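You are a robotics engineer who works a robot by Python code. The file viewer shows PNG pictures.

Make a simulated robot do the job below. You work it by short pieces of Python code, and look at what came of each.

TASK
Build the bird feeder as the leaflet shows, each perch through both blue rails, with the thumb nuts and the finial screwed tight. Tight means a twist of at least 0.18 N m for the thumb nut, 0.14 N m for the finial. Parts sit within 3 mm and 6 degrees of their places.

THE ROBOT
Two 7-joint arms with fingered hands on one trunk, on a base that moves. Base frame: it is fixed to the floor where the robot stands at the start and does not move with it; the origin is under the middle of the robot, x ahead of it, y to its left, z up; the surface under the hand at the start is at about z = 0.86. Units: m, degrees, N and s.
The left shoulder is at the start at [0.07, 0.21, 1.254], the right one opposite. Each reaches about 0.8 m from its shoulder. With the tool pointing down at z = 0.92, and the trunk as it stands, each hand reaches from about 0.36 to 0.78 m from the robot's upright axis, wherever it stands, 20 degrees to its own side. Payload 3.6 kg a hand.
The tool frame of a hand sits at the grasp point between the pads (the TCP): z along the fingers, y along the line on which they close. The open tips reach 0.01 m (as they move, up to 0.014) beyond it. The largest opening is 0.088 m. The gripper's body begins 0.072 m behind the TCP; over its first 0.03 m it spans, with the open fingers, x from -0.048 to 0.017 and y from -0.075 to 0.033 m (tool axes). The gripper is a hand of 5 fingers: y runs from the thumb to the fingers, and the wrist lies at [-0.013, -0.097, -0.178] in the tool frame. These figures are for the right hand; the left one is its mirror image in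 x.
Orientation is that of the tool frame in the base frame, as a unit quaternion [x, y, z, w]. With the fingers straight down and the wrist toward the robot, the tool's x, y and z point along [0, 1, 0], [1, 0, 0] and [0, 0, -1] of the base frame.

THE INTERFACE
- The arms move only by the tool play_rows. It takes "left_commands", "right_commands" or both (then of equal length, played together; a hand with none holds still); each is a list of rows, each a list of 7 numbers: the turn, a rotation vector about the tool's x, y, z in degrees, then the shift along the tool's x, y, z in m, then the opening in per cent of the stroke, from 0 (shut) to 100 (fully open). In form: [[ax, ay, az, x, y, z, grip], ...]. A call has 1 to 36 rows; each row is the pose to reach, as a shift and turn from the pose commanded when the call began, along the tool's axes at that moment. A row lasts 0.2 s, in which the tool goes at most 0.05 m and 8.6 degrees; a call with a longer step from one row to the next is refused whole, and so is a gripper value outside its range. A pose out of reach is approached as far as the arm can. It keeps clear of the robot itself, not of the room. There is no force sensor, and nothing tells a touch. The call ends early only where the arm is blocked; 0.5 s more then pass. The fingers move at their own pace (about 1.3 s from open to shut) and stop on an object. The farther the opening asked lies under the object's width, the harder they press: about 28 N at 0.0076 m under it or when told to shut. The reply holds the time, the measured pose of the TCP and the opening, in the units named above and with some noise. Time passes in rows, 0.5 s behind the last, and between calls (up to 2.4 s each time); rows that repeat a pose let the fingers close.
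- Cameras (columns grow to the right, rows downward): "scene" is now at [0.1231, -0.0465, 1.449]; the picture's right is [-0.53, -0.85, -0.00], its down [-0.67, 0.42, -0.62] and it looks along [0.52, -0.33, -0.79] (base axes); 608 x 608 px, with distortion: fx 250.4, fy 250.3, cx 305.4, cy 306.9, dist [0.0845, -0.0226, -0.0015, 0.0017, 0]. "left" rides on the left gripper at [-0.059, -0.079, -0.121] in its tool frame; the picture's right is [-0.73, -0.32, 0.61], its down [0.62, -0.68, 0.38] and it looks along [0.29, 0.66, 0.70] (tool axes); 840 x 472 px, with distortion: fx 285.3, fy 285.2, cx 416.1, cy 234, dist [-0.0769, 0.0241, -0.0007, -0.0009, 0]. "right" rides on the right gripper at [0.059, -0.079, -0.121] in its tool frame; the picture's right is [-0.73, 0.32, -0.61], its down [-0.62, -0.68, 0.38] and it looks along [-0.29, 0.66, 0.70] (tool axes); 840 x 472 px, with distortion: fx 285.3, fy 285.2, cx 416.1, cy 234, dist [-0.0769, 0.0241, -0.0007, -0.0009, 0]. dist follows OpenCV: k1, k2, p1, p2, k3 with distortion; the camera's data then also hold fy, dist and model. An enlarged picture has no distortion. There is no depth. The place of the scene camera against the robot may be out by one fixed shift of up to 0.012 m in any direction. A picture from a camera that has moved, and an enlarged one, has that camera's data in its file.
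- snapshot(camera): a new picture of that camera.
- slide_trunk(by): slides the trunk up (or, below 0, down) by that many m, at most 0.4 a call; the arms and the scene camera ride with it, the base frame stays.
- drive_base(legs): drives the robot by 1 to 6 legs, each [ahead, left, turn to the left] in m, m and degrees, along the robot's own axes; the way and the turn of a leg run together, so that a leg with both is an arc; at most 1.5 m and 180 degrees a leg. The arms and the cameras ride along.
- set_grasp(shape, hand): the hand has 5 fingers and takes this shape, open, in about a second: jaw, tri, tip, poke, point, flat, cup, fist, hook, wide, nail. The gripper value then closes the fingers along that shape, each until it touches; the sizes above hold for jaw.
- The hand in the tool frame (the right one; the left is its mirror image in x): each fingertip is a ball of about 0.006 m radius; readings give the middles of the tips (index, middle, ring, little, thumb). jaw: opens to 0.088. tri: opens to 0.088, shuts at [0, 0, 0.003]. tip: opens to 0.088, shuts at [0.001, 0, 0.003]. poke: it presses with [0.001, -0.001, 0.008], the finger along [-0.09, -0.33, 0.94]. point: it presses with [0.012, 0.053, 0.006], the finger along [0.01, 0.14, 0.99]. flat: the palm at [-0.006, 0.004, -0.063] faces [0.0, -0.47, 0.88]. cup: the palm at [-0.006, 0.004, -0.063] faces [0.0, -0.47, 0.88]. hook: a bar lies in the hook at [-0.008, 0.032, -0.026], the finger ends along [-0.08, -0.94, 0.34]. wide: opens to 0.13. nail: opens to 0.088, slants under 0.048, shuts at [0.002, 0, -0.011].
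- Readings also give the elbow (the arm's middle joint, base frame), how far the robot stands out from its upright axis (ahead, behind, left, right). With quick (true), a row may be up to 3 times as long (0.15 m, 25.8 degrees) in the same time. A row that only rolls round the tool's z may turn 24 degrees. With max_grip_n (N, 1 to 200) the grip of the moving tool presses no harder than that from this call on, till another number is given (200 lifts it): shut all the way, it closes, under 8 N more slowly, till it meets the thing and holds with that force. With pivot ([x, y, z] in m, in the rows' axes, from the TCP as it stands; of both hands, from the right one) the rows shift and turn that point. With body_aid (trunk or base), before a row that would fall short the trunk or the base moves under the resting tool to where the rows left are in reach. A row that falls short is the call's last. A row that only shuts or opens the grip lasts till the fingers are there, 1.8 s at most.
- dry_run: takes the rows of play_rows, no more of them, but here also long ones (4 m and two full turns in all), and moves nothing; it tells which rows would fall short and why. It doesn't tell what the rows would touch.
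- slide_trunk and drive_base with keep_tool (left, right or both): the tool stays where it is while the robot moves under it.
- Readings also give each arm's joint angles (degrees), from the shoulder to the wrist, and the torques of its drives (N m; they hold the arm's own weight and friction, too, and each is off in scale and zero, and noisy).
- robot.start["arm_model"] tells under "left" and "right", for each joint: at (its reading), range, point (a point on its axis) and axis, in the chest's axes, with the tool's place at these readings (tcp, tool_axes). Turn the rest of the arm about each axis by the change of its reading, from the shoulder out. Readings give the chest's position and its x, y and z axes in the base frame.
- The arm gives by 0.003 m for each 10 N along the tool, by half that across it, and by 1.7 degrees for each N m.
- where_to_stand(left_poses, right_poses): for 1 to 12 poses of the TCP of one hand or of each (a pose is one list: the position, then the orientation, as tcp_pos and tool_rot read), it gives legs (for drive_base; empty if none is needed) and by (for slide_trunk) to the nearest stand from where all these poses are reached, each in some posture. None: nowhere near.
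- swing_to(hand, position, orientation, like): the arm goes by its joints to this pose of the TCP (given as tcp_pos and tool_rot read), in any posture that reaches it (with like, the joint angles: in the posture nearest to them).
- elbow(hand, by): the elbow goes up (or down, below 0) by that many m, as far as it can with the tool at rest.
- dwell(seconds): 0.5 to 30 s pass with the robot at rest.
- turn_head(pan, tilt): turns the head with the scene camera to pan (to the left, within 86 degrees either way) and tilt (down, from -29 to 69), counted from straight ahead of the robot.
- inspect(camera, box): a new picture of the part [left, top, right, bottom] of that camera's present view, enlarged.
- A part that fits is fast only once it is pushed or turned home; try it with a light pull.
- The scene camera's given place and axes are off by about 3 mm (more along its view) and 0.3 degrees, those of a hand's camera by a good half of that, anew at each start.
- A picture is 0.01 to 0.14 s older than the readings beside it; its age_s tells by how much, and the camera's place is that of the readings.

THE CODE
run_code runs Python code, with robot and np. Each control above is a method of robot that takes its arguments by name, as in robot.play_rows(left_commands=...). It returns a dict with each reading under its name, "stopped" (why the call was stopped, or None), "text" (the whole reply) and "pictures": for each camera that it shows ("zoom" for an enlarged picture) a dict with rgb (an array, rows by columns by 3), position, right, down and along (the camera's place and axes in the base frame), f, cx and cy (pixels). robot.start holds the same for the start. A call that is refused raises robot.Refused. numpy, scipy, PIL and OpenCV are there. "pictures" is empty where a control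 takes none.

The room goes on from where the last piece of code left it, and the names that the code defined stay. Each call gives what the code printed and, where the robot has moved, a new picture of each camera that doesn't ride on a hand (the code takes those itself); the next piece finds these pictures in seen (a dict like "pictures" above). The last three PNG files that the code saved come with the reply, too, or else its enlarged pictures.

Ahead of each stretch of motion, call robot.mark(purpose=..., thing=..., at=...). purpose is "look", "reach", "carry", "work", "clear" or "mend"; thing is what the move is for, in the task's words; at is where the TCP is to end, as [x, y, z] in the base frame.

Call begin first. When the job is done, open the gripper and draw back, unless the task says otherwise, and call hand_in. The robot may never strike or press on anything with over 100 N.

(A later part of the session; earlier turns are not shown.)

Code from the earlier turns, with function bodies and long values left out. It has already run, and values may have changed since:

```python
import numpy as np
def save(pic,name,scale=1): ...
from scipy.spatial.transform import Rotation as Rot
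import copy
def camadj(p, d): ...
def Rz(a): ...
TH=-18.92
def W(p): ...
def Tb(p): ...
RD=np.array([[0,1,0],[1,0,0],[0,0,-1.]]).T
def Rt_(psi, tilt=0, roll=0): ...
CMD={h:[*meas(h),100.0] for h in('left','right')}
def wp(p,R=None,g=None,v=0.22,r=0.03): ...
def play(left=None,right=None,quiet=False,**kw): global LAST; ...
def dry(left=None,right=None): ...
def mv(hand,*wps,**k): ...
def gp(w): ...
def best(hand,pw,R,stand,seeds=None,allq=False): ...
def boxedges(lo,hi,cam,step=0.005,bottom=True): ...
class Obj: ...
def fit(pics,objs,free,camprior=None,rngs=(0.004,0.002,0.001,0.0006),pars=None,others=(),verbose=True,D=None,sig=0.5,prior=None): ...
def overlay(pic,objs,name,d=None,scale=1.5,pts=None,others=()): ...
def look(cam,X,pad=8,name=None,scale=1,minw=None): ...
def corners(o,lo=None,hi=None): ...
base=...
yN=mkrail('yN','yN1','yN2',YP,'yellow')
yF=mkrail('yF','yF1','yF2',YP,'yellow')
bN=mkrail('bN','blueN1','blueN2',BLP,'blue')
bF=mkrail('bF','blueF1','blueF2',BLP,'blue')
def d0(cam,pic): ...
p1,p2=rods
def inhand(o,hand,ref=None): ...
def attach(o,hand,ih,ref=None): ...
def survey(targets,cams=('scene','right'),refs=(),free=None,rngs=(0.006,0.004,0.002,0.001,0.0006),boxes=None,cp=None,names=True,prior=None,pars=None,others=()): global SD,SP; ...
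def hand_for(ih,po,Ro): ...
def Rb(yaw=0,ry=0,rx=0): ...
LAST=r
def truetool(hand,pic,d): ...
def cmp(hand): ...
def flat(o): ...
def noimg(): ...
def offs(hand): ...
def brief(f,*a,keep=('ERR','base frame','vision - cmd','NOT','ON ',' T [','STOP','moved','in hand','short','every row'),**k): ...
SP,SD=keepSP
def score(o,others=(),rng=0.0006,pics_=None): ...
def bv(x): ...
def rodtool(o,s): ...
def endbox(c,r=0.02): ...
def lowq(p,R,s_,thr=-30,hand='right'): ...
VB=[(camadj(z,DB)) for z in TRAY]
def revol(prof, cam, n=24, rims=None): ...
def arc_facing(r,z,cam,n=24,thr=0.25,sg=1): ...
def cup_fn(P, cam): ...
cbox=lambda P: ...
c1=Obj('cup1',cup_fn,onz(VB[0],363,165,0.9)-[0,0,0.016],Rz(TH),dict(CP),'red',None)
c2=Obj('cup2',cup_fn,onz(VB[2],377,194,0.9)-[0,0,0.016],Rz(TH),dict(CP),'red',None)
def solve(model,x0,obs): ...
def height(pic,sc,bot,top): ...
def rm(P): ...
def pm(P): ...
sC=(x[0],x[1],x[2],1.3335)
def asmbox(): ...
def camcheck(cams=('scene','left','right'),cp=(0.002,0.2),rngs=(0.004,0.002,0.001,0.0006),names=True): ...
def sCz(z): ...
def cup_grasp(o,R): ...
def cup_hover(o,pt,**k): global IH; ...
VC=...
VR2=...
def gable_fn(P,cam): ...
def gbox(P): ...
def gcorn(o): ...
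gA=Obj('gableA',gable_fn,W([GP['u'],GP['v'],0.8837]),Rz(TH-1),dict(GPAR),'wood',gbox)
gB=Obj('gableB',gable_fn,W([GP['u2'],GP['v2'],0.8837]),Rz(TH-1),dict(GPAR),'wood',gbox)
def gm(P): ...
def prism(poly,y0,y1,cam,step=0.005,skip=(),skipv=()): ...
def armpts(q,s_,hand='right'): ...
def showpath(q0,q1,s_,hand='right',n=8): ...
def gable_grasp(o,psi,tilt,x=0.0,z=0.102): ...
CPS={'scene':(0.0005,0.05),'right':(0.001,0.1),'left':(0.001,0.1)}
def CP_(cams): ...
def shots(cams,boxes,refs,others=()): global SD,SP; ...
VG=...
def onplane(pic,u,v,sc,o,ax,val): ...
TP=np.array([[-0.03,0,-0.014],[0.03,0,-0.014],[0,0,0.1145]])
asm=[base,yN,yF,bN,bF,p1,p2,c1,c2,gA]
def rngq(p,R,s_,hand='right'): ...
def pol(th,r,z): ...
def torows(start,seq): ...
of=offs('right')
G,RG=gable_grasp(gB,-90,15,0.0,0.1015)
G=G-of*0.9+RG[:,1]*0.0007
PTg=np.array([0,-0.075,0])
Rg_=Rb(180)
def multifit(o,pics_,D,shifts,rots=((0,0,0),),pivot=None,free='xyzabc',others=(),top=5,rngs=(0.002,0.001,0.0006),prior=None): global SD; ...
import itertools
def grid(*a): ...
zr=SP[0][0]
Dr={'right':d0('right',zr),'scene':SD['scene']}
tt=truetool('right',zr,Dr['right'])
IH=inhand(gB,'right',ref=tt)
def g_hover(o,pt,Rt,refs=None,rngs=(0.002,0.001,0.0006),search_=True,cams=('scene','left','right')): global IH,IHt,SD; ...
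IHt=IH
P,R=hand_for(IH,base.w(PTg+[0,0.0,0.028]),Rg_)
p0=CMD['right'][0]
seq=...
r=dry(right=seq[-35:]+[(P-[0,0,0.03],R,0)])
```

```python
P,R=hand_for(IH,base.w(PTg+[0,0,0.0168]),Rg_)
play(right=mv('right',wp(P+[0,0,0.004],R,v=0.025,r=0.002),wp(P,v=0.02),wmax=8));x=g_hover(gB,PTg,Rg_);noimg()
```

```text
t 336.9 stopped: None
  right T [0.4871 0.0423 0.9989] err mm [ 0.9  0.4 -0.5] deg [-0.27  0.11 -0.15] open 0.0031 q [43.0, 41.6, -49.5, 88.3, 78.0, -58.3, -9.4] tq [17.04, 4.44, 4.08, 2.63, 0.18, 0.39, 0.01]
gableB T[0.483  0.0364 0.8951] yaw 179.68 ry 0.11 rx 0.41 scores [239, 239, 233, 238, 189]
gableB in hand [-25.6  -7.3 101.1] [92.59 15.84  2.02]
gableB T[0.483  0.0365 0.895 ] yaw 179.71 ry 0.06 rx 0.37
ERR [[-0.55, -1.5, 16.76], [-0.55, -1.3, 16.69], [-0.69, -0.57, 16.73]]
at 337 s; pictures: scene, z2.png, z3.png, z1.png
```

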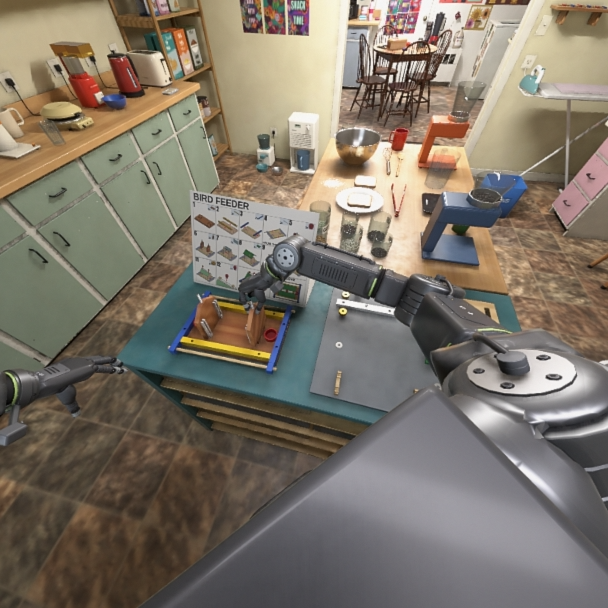

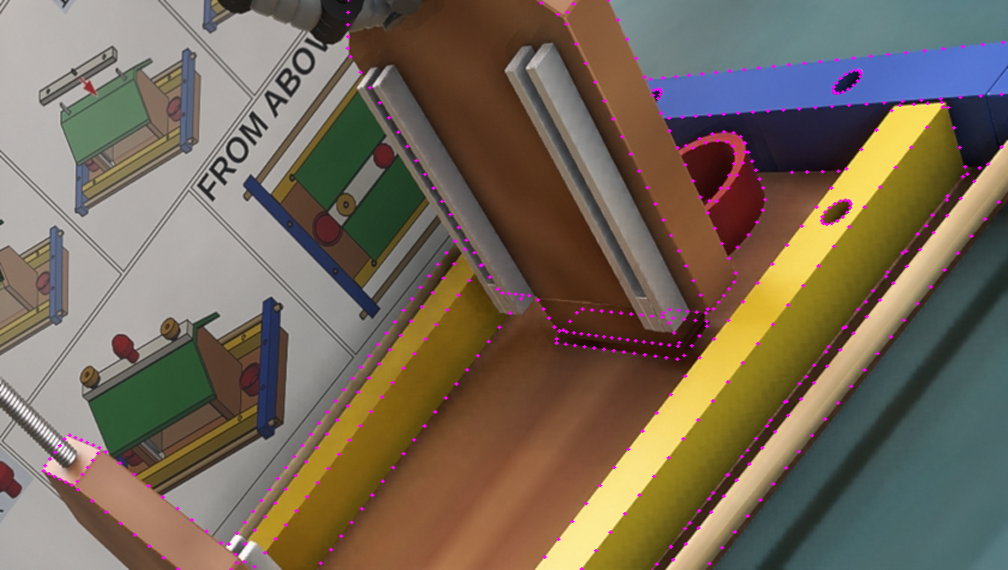

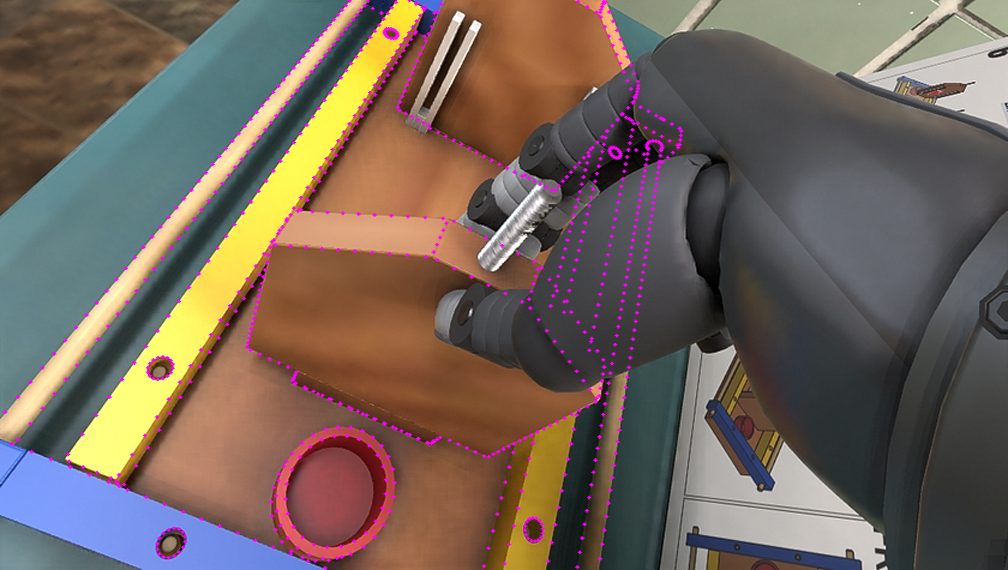

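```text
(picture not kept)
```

```python
p0=CMD['right'][0].copy();d=bv([0.00055,0.0017,0])
robot.mark(purpose='work',thing='gable',at=(p0+d-[0,0,0.0167]).tolist())
play(right=mv('right',wp(p0+d-[0,0,0.0012],v=0.012,r=0),wp(p0+d-[0,0,0.008],v=0.012)));x=g_hover(gB,PTg,Rg_,search_=False,rngs=(0.004,0.002,0.001,0.0006));noimg()
```

```text
t 338.2 stopped: None
  right T [0.4853 0.0437 0.9958] err mm [-1.4  0.1  4.4] deg [ 0.1   0.05 -0.09] open 0.0033 q [42.9, 40.9, -49.5, 87.0, 78.2, -57.8, -10.4] tq [8.78, 5.94, 1.01, 0.36, -0.36, -0.41, -0.28]
gableB in hand [-23.3  -8.3  94.1] [92.23 15.8   3.05]
gableB T[0.4832 0.0371 0.8943] yaw 179.37 ry 0.02 rx 1.50
ERR [[-0.38, -1.3, 16.09], [-0.37, -0.74, 16.06], [-0.39, 2.33, 16.03]]
at 338 s; pictures: scene, z2.png, z3.png, z1.png
```

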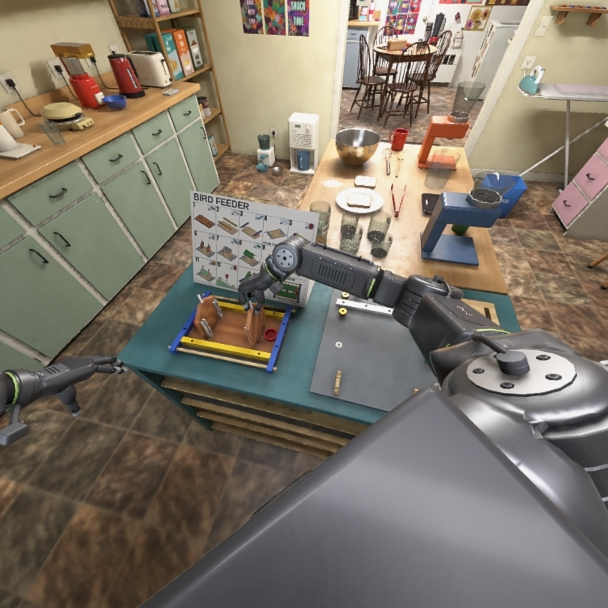

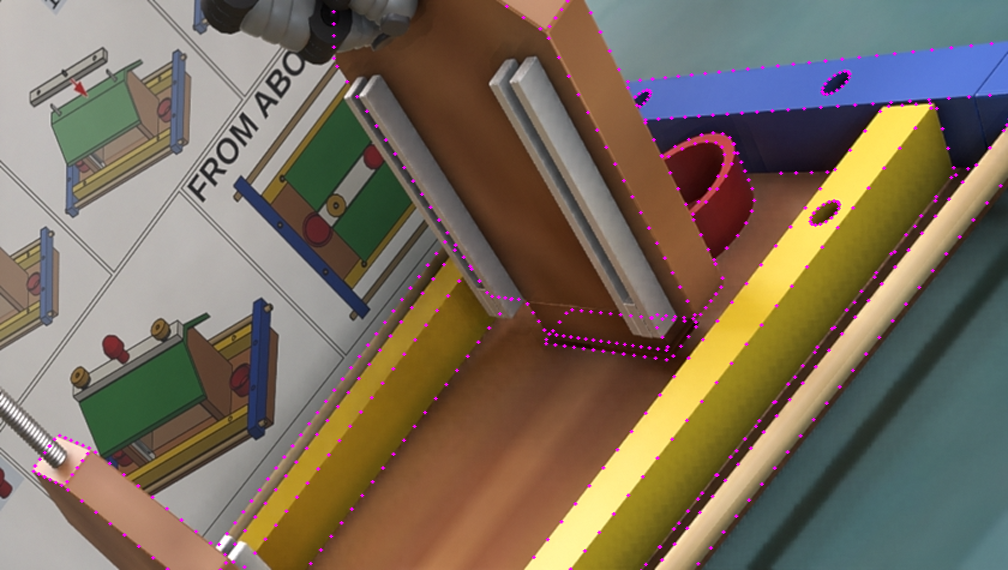

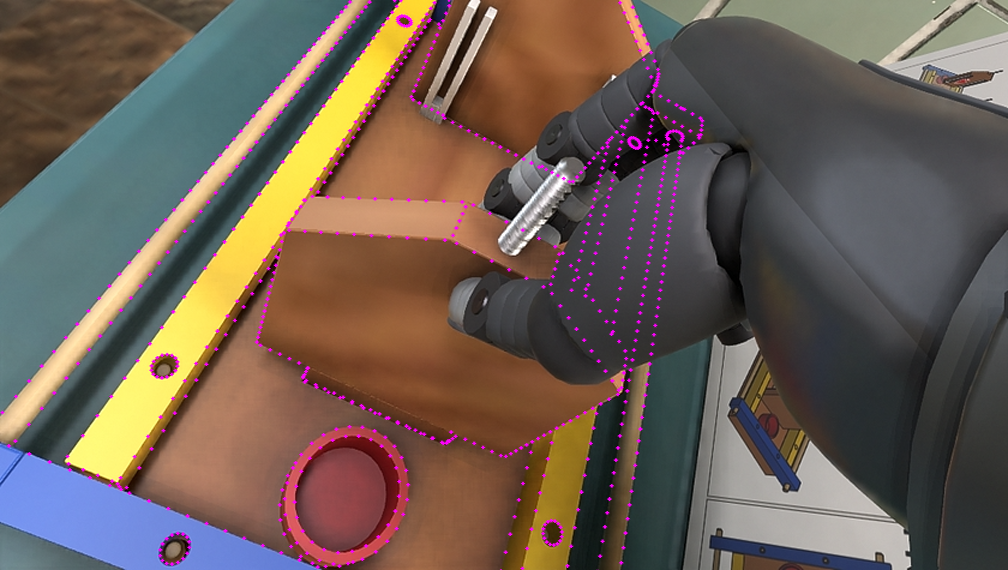

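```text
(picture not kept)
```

```python
gB.par['td']=0.016;TP=np.array([[-0.03,0,-0.016],[0.03,0,-0.016],[0,0,0.115]])
p0=CMD['right'][0].copy()
robot.mark(purpose='mend',thing='gable',at=(p0+[0,0,0.008]).tolist())
play(right=mv('right',wp(p0+[0,0,0.0085],v=0.02)));x=g_hover(gB,PTg,Rg_);noimg()
```

```text
t 339.4 stopped: None
  right T [0.4854 0.0438 0.9991] err mm [-1.3  0.1 -0.8] deg [-0.15  0.13 -0.17] open 0.0033 q [43.0, 41.3, -49.4, 88.0, 78.0, -58.2, -9.6] tq [18.21, 5.63, 4.12, 2.85, 0.24, 0.29, 0.05]
gableB T[0.4843 0.0377 0.8964] yaw 179.92 ry 0.46 rx 0.29 scores [271, 271, 268, 271, 271]
gableB in hand [-26.1  -7.7 100. ] [92.81 16.21  2.01]
gableB T[0.4843 0.0378 0.8964] yaw 179.91 ry 0.44 rx 0.30
ERR [[0.87, -0.12, 18.38], [0.87, -0.13, 17.92], [-0.14, 0.55, 18.14]]
at 339 s; pictures: scene, z2.png, z3.png, z1.png
```

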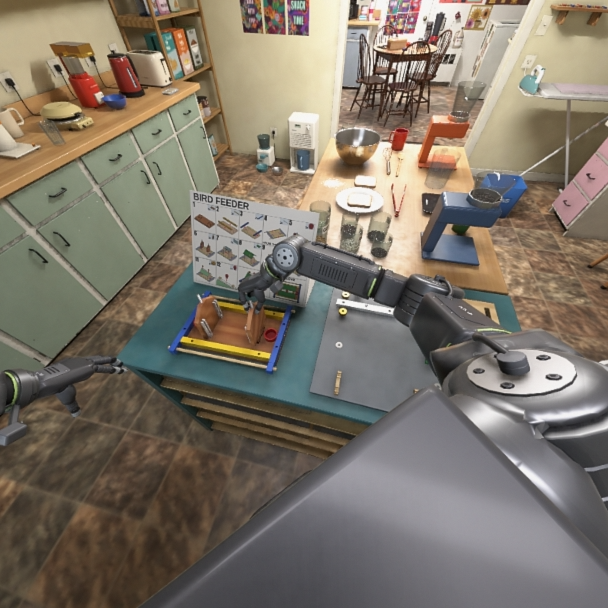

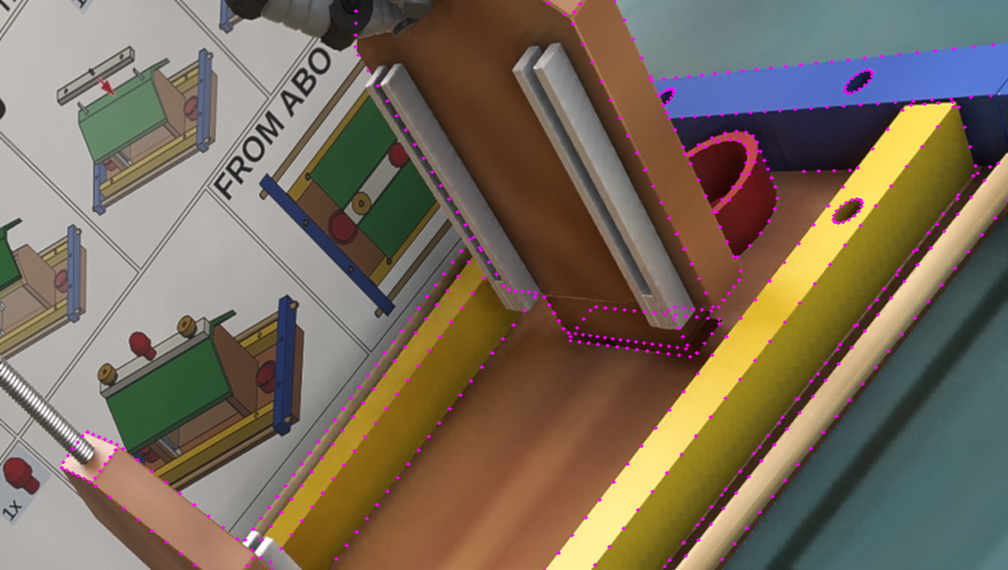

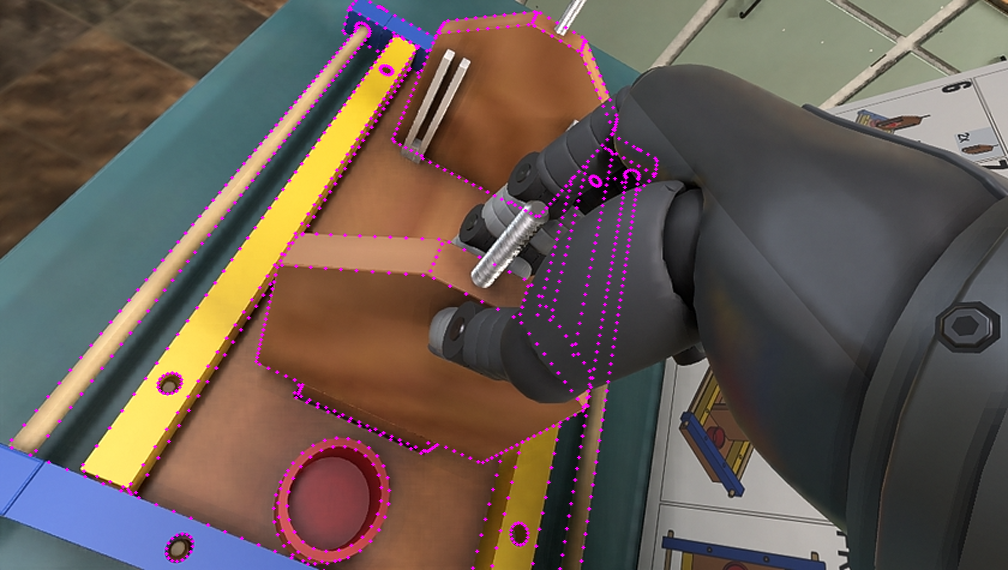

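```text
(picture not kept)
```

```python
p0=CMD['right'][0].copy();d=bv([-0.0008,0.0003,0])
robot.mark(purpose='work',thing='gable',at=(p0+d-[0,0,0.018]).tolist())
play(right=mv('right',wp(p0+d-[0,0,0.0003],v=0.008,r=0),wp(p0+d-[0,0,0.0048],v=0.008)));x=g_hover(gB,PTg,Rg_);noimg()
```

```text
t 340.5 stopped: None
  right T [0.4854 0.044  0.9944] err mm [-0.6  0.  -0.7] deg [-0.15  0.13 -0.17] open 0.0033 q [43.2, 41.4, -50.8, 87.4, 78.4, -56.9, -9.9] tq [16.81, 4.94, 4.06, 2.49, 0.22, 0.36, 0.0]
gableB T[0.4832 0.0383 0.8922] yaw 179.92 ry 0.52 rx 0.30 scores [236, 188, 236, 207, 235]
gableB in hand [-25.6  -7.5  99.5] [92.81 16.24  2.01]
gableB T[0.4832 0.0383 0.8922] yaw 179.91 ry 0.47 rx 0.30
ERR [[-0.26, 0.4, 14.22], [-0.26, 0.39, 13.72], [-1.34, 1.09, 13.96]]
at 341 s; pictures: scene, z2.png, z3.png, z1.png
```

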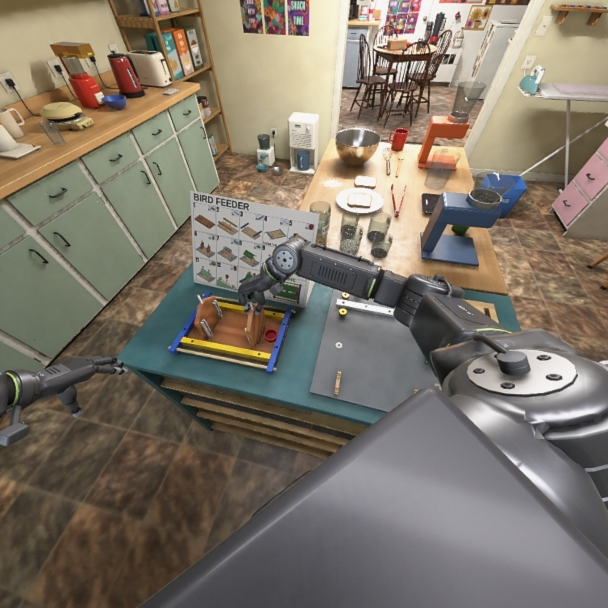

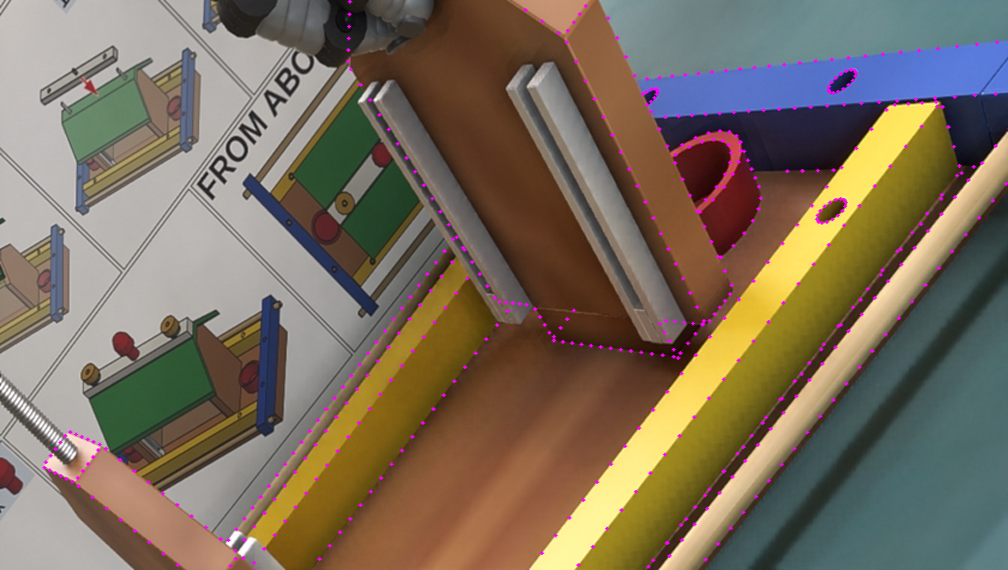

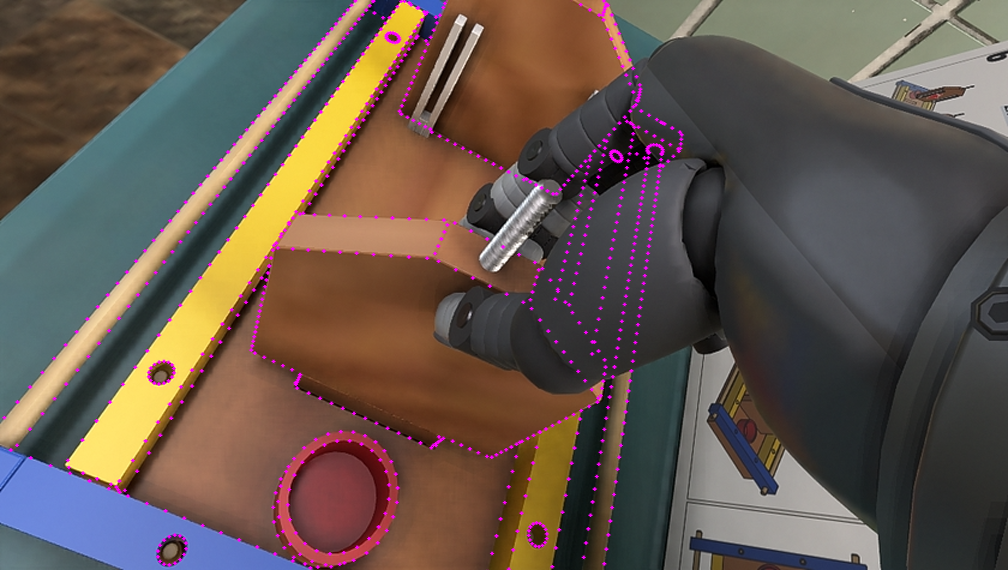

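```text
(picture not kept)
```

```python
p0=CMD['right'][0].copy()
play(right=mv('right',wp(p0+bv([0.0004,-0.0008,-0.012]),v=0.02,r=0),wp(p0+bv([0.0006,-0.0010,-0.0168]),v=0.02)))
p0,R0,g0=CMD['right']
robot.mark(purpose='clear',thing='gable',at=(p0-R0[:,2]*0.08).tolist())
play(right=[(p0+[0,0,0.002],R0,g0),(p0+[0,0,0.002],R0,gp(0.036))])
gB.p=base.w(PTg);gB.R=Rg_.copy();gB.par['ten']=0
bb=np.vstack([asmbox(),gcorn(gA),gcorn(gB)])
brief(survey,[gB,gA],cams=('right','scene','left'),refs=asm[:-1],free={gA:'xyzabc',gB:'xyzabc'},boxes={'scene':[bb],'right':[bb],'left':[bb]},rngs=(0.002,0.001,0.0006),cp=CPS,keep=('gableB T','gableA T'));print(base.loc(gA.p)*1000,base.loc(gB.p)*1000);cmp('right')
```

```text
t 342.1 stopped: None
  right T [0.486  0.0435 0.9808] err mm [-0.5  0.6  2.5] deg [-0.14  0.02 -0.17] open 0.0037 q [42.1, 40.7, -50.9, 85.6, 78.5, -55.5, -11.8] tq [13.84, 5.35, 2.55, 1.93, -0.14, 0.01, -0.1]
t 344.1 stopped: None
  right T [0.4854 0.0422 0.9806] err mm [-1.1 -0.8  0.3] deg [-0.25 -0.   -0.16] open 0.0347 q [42.0, 40.8, -50.9, 85.8, 78.4, -55.6, -11.7] tq [17.08, 5.01, 3.76, 2.78, 0.16, 0.29, -0.03]
gableB T[0.4833 0.0372 0.8787] yaw 179.98 ry 0.11 rx -0.04 {}
gableA T[0.4838 0.1879 0.8785] yaw -0.66 ry 0.02 rx 0.22 {}
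[-0.0313 75.0639  0.2608] [ -0.2274 -75.5849   0.4184]
right vision - cmd [-1.65 -0.83  0.63] [-0.23  0.1  -0.34]
right vision - read [-0.53 -0.08  0.3 ] [ 0.02  0.1  -0.18]
at 344 s; pictures: scene, z1.png, z2.png, z3.png
```

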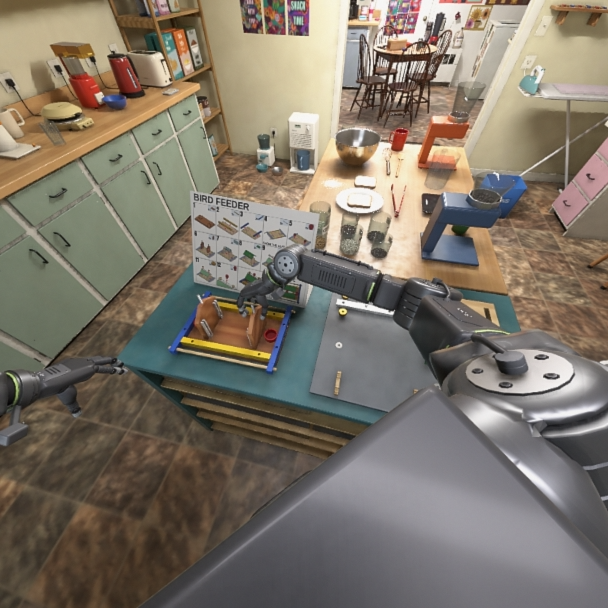

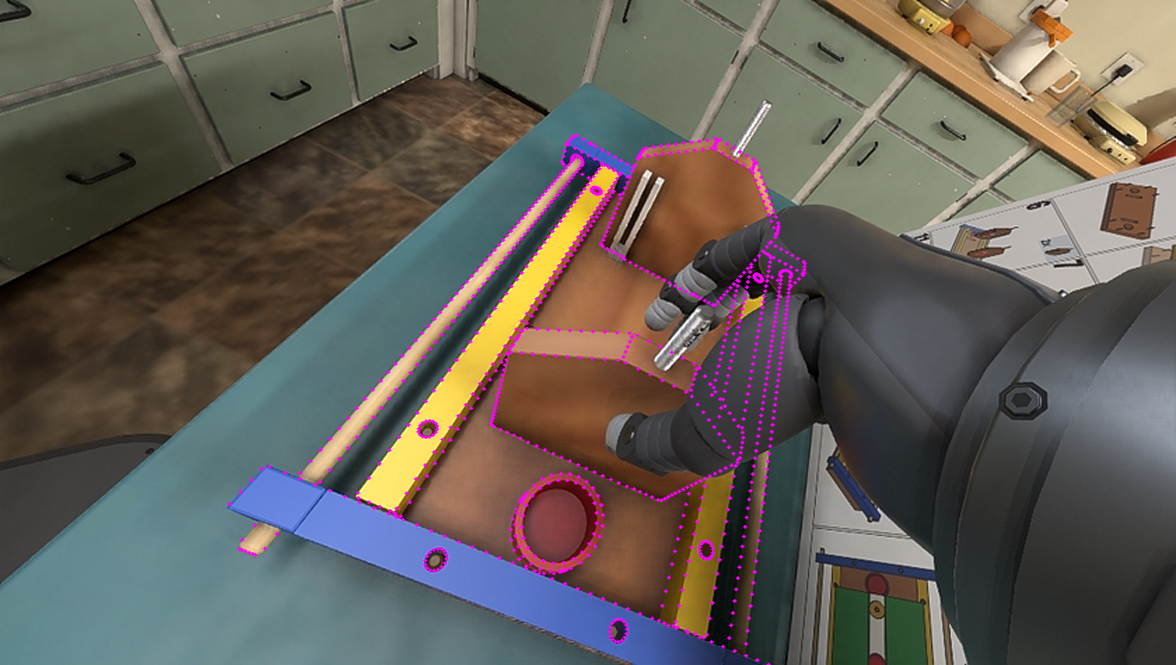

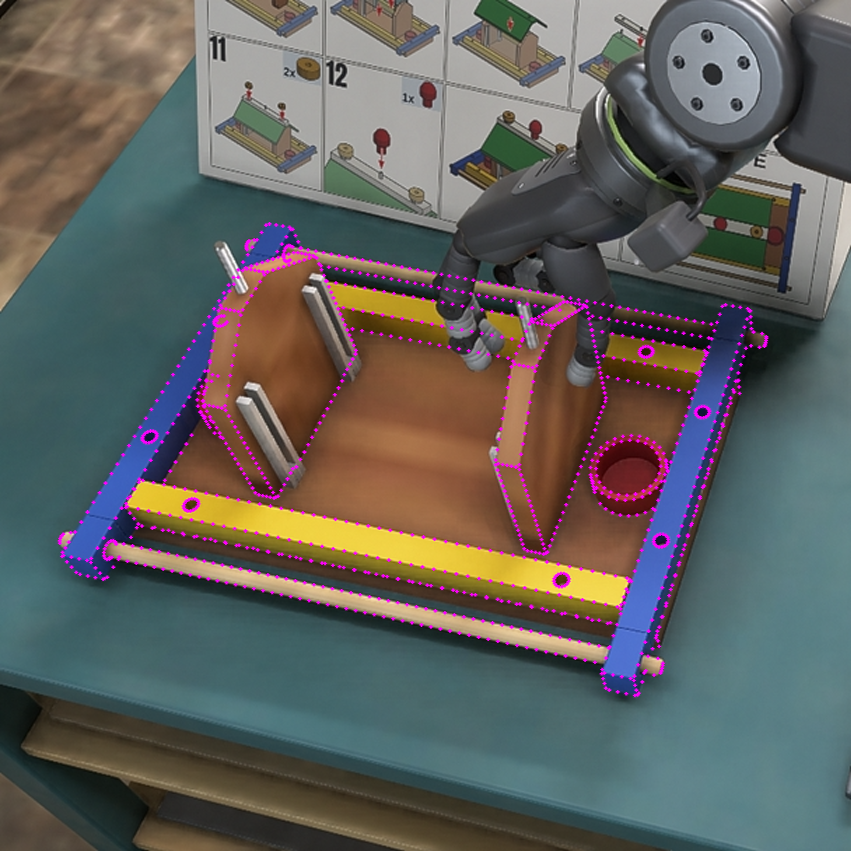

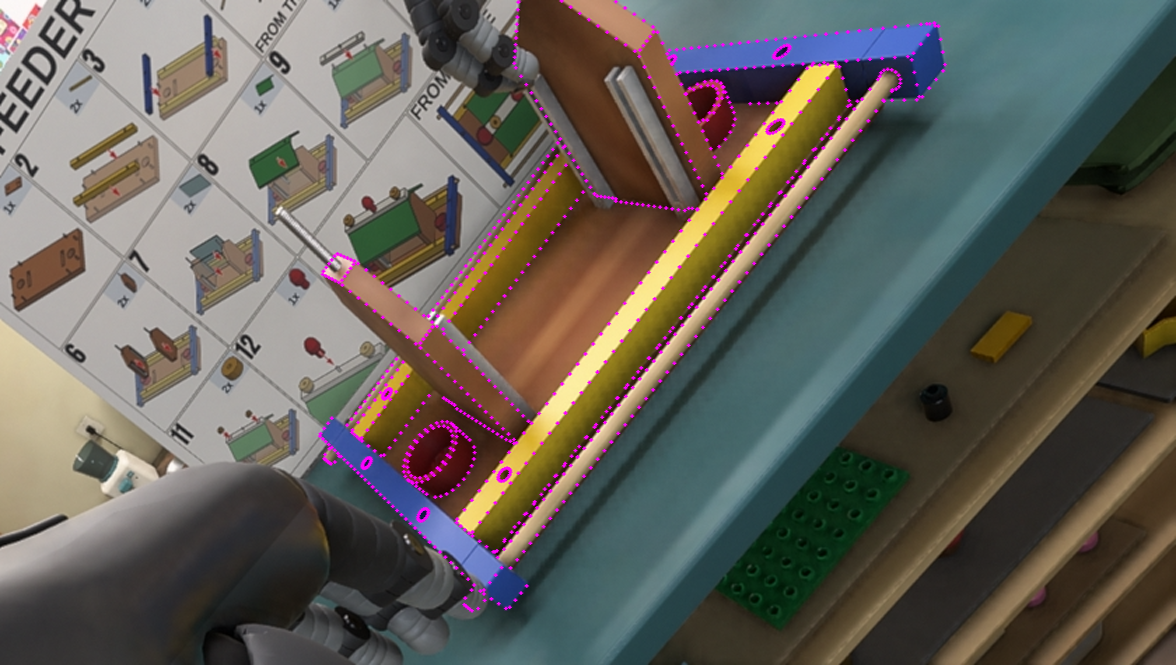

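```python
asm=[base,yN,yF,bN,bF,p1,p2,c1,c2,gA,gB]
def asmbox(): return np.vstack([corners(o) for o in asm[:7]]+[gcorn(gA),gcorn(gB)])
def pm(P):
    out=[]
    for k in('','2'):
        X=np.array([[P['le'+k],P['l'],P['h']],[P['le'+k],-P['l'],P['h']],[0,P['l'],0],[0,-P['l'],0]])@Rz(TH+np.degrees(P['a'+k])).T;out.append(W([P['u'+k],P['v'+k],P['z']])+X)
    return np.vstack(out)
ob=[(351,380),(1008,278),(219,626),(851,527),(188,176),(822,82),(68,423),(684,326)];ob2=[(212,443),(938,571),(114,636),(800,762),(209,227),(903,343),(115,424),(777,533)]
PP=solve(pm,dict(u=0.675,v=-0.455,u2=0.735,v2=-0.455,a=0,a2=0,le=0,le2=0,l=0.068,h=0.06,z=0.881),[(VB[4],1.8,i,uv) for i,uv in enumerate(ob)]+[(VC[1],1.6,i,uv) for i,uv in enumerate(ob2)])
save(VR2[2],'z1.png',1.6);save(VG[0],'z2.png',1.4)
z=look('scene',gA.w([[-0.045,-0.006,0.06],[0.045,-0.02,0.09],[-0.045,-0.02,0.09],[0.045,-0.006,0.06]]),name='z3.png',scale=1.6,pad=3);ZCH=camadj(z,SD['scene'])
```

```text
{'u': np.float64(0.674), 'v': np.float64(-0.4553), 'u2': np.float64(0.7346), 'v2': np.float64(-0.4566), 'a': np.float64(-0.016), 'a2': np.float64(-0.012), 'le': np.float64(0.0008), 'le2': np.float64(0.0004), 'l': np.float64(0.0682), 'h': np.float64(0.0612), 'z': np.float64(0.8813)} rms 2.07
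at 344 s; pictures: z1.png, z2.png, z3.png
```

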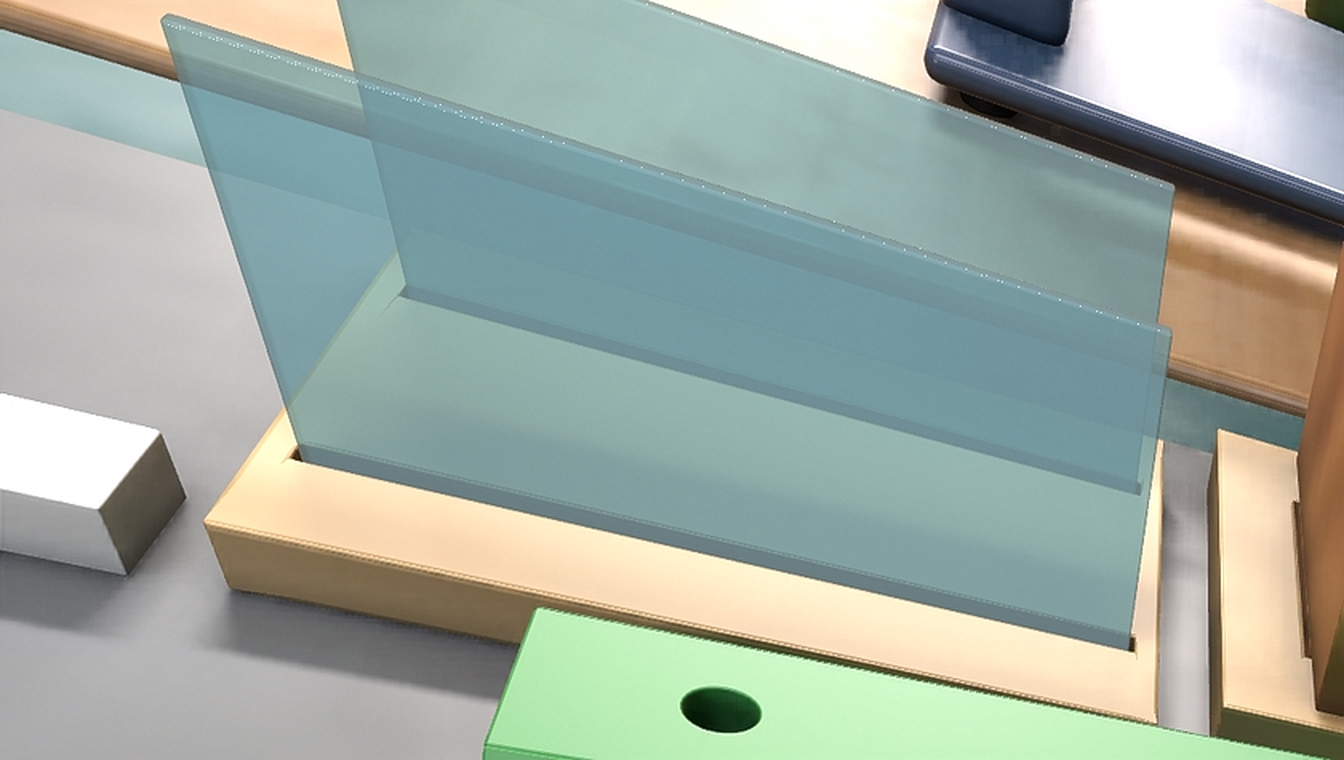

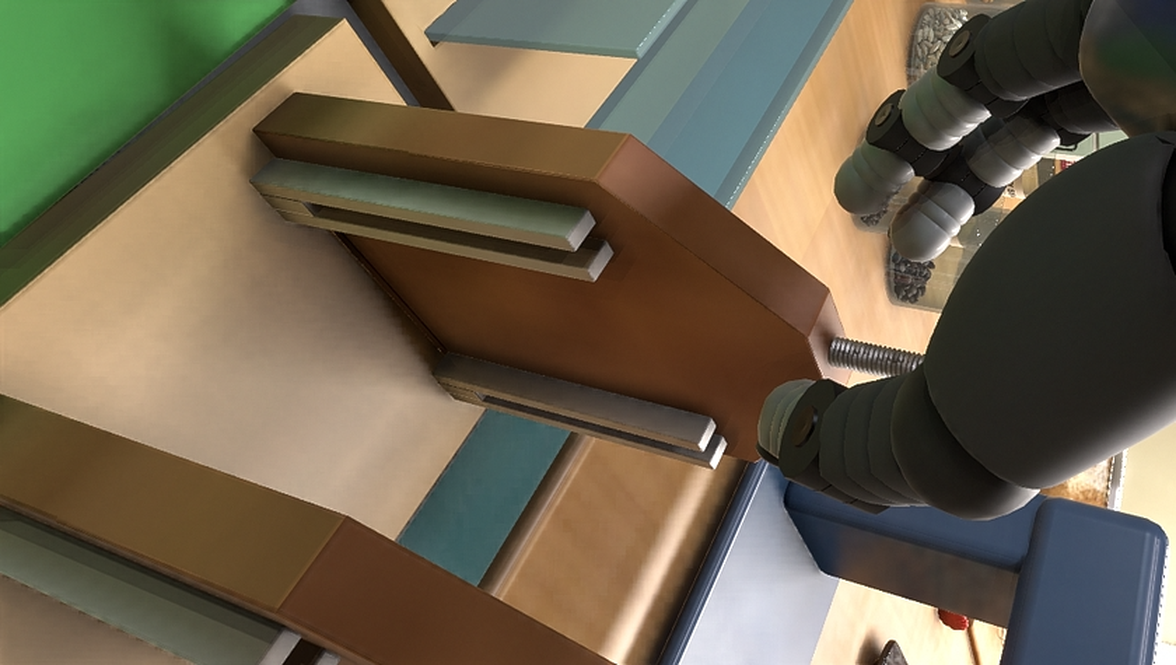

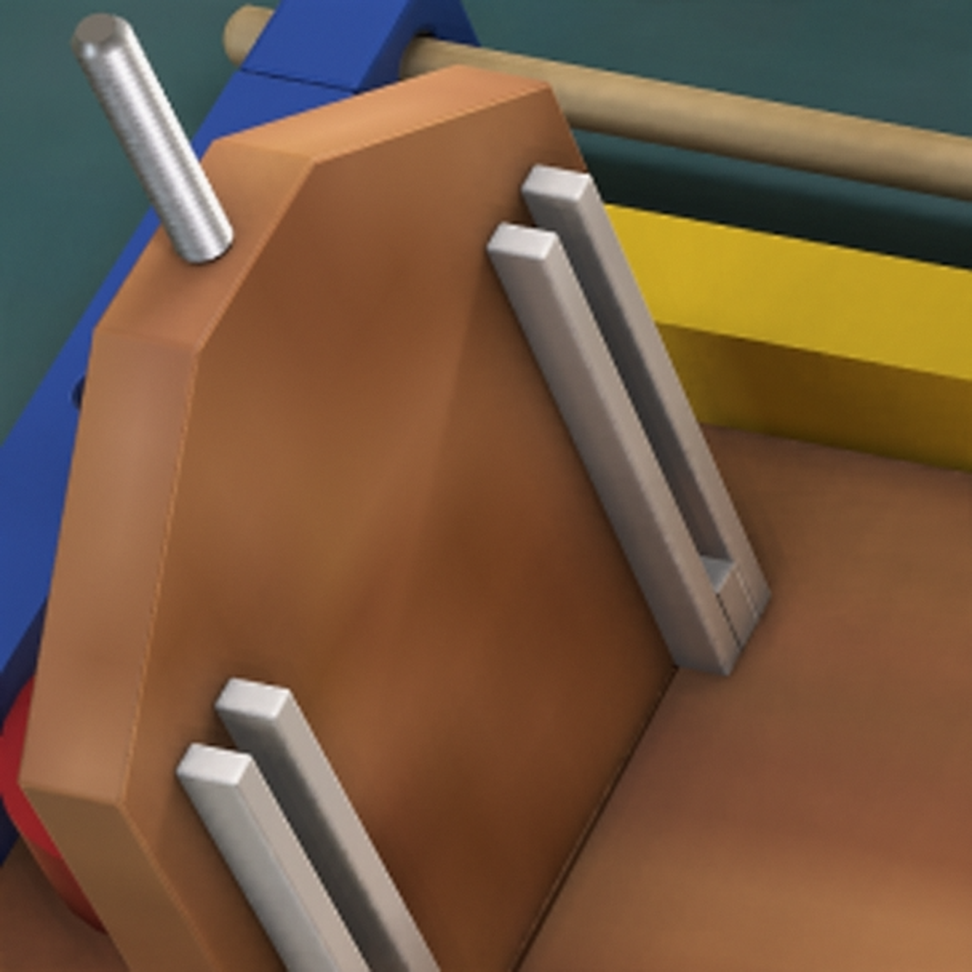

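```python
def pane_fn(P,cam): # origin: middle of the top edge
    o=boxedges([-P['t'],-P['l'],-P['h']],[P['t'],P['l'],0],cam,0.004)
    out=[]
    for X,Tn in o:
        k=X[:,2]>=-P['vis'];out.append((X[k],Tn[k]))
    return out
PPAR=dict(t=0.0015,l=0.068,h=0.072,vis=0.058)
def pcorn(o): return corners(o,[-0.004,-0.068,-0.074],[0.004,0.068,0])
n1=Obj('pane1',pane_fn,W([0.6748,-0.4553,0.9425]),Rz(TH-0.9),dict(PPAR),None,None);n2=Obj('pane2',pane_fn,W([0.735,-0.4566,0.9425]),Rz(TH-0.7),dict(PPAR),None,None)
pics=[(VB[4],'b'),(VC[1],'c')]
fit(pics,[n1,n2],{n1:'xyzbc',n2:'xyzbc'},pars={n1:['l','t'],n2:['l','t']},rngs=(0.001,0.0007,0.0005));overlay(VC[1],[n1,n2],'z1.png',scale=1.5)
for zc in(1.333,1.40):
    for tl in(0,8):
        print(zc,tl,[rngq(W([u,0.113,z_]),Rt_(0,tl),sCz(zc)) for u in(0.448,0.52) for z_ in(0.955,1.055)],[rngq(W([u,-0.455,0.937]),Rt_(0,tl),sCz(zc)) for u in(0.675,0.735)])
print(best('right',W([0.448,0.113,1.055]),Rt_(0,0),sC,seeds=[[70,20,-110,80,40,-50,80]]))
```

```text
b pane1 118 / 119 med px 0.34;   b pane2 118 / 119 med px 0.36;   c pane1 113 / 119 med px 0.35;   c pane2 119 / 119 med px 0.25;
pane1 T[ 0.6746 -0.4553  0.9428] yaw -0.94 ry -0.03 rx 0.00 {'l': np.float64(0.06794), 't': np.float64(0.00141)}
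pane2 T[ 0.7349 -0.4564  0.9427] yaw -0.93 ry 0.07 rx -0.00 {'l': np.float64(0.06796), 't': np.float64(0.00136)}
  sd [0.08 0.05 0.09 1.76 0.49 0.09 0.05 0.08 1.86 0.54 0.03 0.02]
1.333 0 ['12[-141..-126]  ', '12[-142..-129]  ', '15[-139..-112]  ', '13[-141..-120]  '] ['31[  27.. 142]  ', '47[ -19.. 142]  ']
1.333 8 ['14[-139..-121]  ', '13[-141..-124]  ', '18[-142..  -2]  ', '16[-139..-113]  '] ['33[  30.. 142]  ', '43[ -11.. 141]  ']
1.4 0 ['14[-140..-113]  ', '11[-140..-126]  ', '19[-142..   0]  ', '15[-139..-116]  '] ['61[-140.. 142]  ', '46[-141.. 142]  ']
1.4 8 ['16[-142.. -12]  ', '13[-141..-124]  ', '22[-142..   2]  ', '18[-140..-105]  '] ['49[-136.. 140]  ', '42[-105.. 141]  ']
(array([ 108.2915,    3.4746, -135.7166,   86.7508,   80.1343,  -68.6995,  129.7085]), np.float64(11.283447106901065))
at 344 s; pictures: z1.png
```

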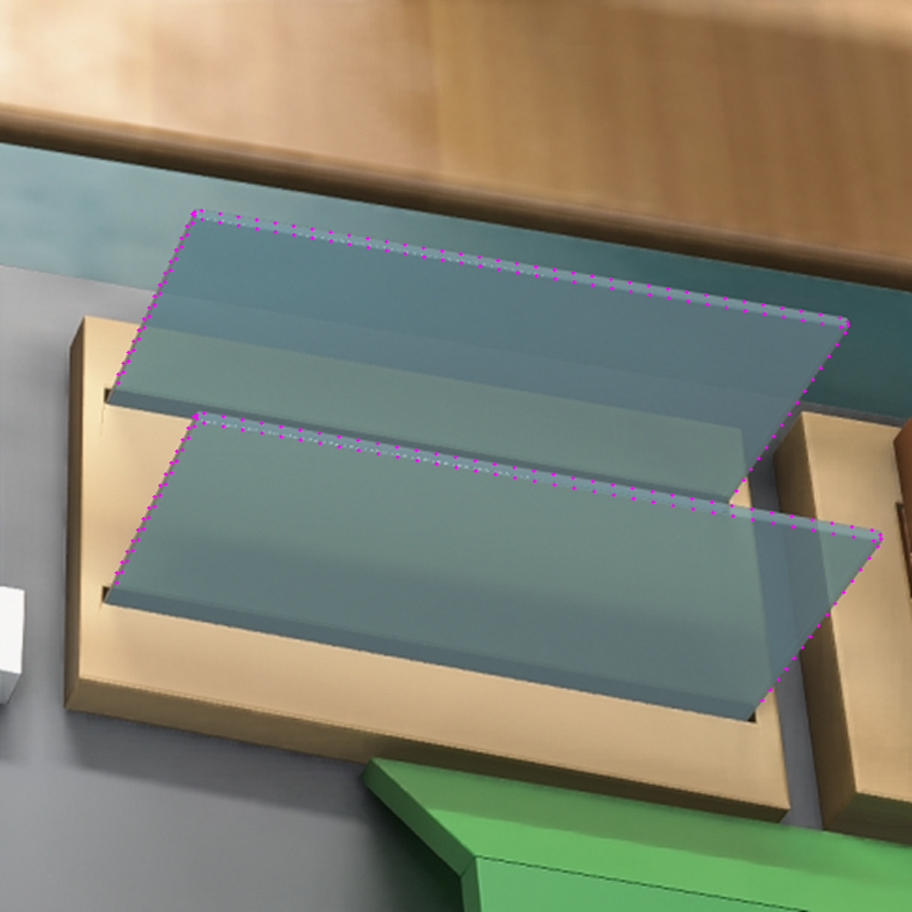

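```python
for o in(n1,n2): o.par=dict(PPAR,t=0.0014);o.R=flat(o)
def pane_grasp(o,tilt=5):
    R=o.R@Rz(-TH)@Rt_(0,tilt);return o.w([0,0,-0.009])-R@np.array([0,-0.0012,0.003]),R
p0,R0,g0=CMD['right'];G,RG=pane_grasp(n1)
seq=mv('right',wp(p0-R0[:,2]*0.08,v=0.12,r=0.015),wp(W([0.58,-0.13,1.055]),Rt_(55,10),r=0.08),wp(G+W([0,0.04,0.085]),RG,gp(0.024),r=0.04),wp(G+[0,0,0.028],v=0.1))
print(len(seq));r=dry(right=seq+[(G,RG,0)])
if 'every row' in r['text']:
    robot.mark(purpose='reach',thing='pane',at=G.tolist());play(right=seq)
    pb=np.vstack([pcorn(n1),pcorn(n2)])
    shots(('right','scene'),{'right':[pb],'scene':[pb,asmbox()]},asm)
    D2=fit([SP[0]],[n1,n2],{},{'right':(0.002,0.1)},D={'right':SD['right']},rngs=(0.002,0.001,0.0006),verbose=False);SD['right']=D2['right'];cmp('right')
    overlay(SP[0][0],[n1,n2],'z1.png',SD['right'],scale=1.4);overlay(SP[2][0],asm,'z2.png',SD['scene'],scale=1.4)
```

```text
20
every row is in reach
right fingertips at the last pose, as now bent (base frame): [[0.517, -0.652, 0.933], [0.512, -0.665, 0.933], [0.477, -0.672, 0.982], [0.473, -0.681, 0.986], [0.468, -0.641, 0.934]]
t 348.7 stopped: None
  right T [ 0.676  -0.4566  0.9644] err mm [ 0.1 -1.1 -0.4] deg [ 0.09  0.07 -0.12] open 0.0228 q [29.7, 101.0, -81.2, 93.5, 27.4, -17.0, 103.4] tq [4.59, 16.28, 2.78, -0.93, -0.06, -0.07, 0.03]
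right vision - cmd [ 0.67 -2.77  0.42] [-0.13 -0.06 -0.06]
right vision - read [ 0.54 -1.72  0.79] [-0.22 -0.13  0.06]
at 349 s; pictures: scene, z1.png, z2.png
```

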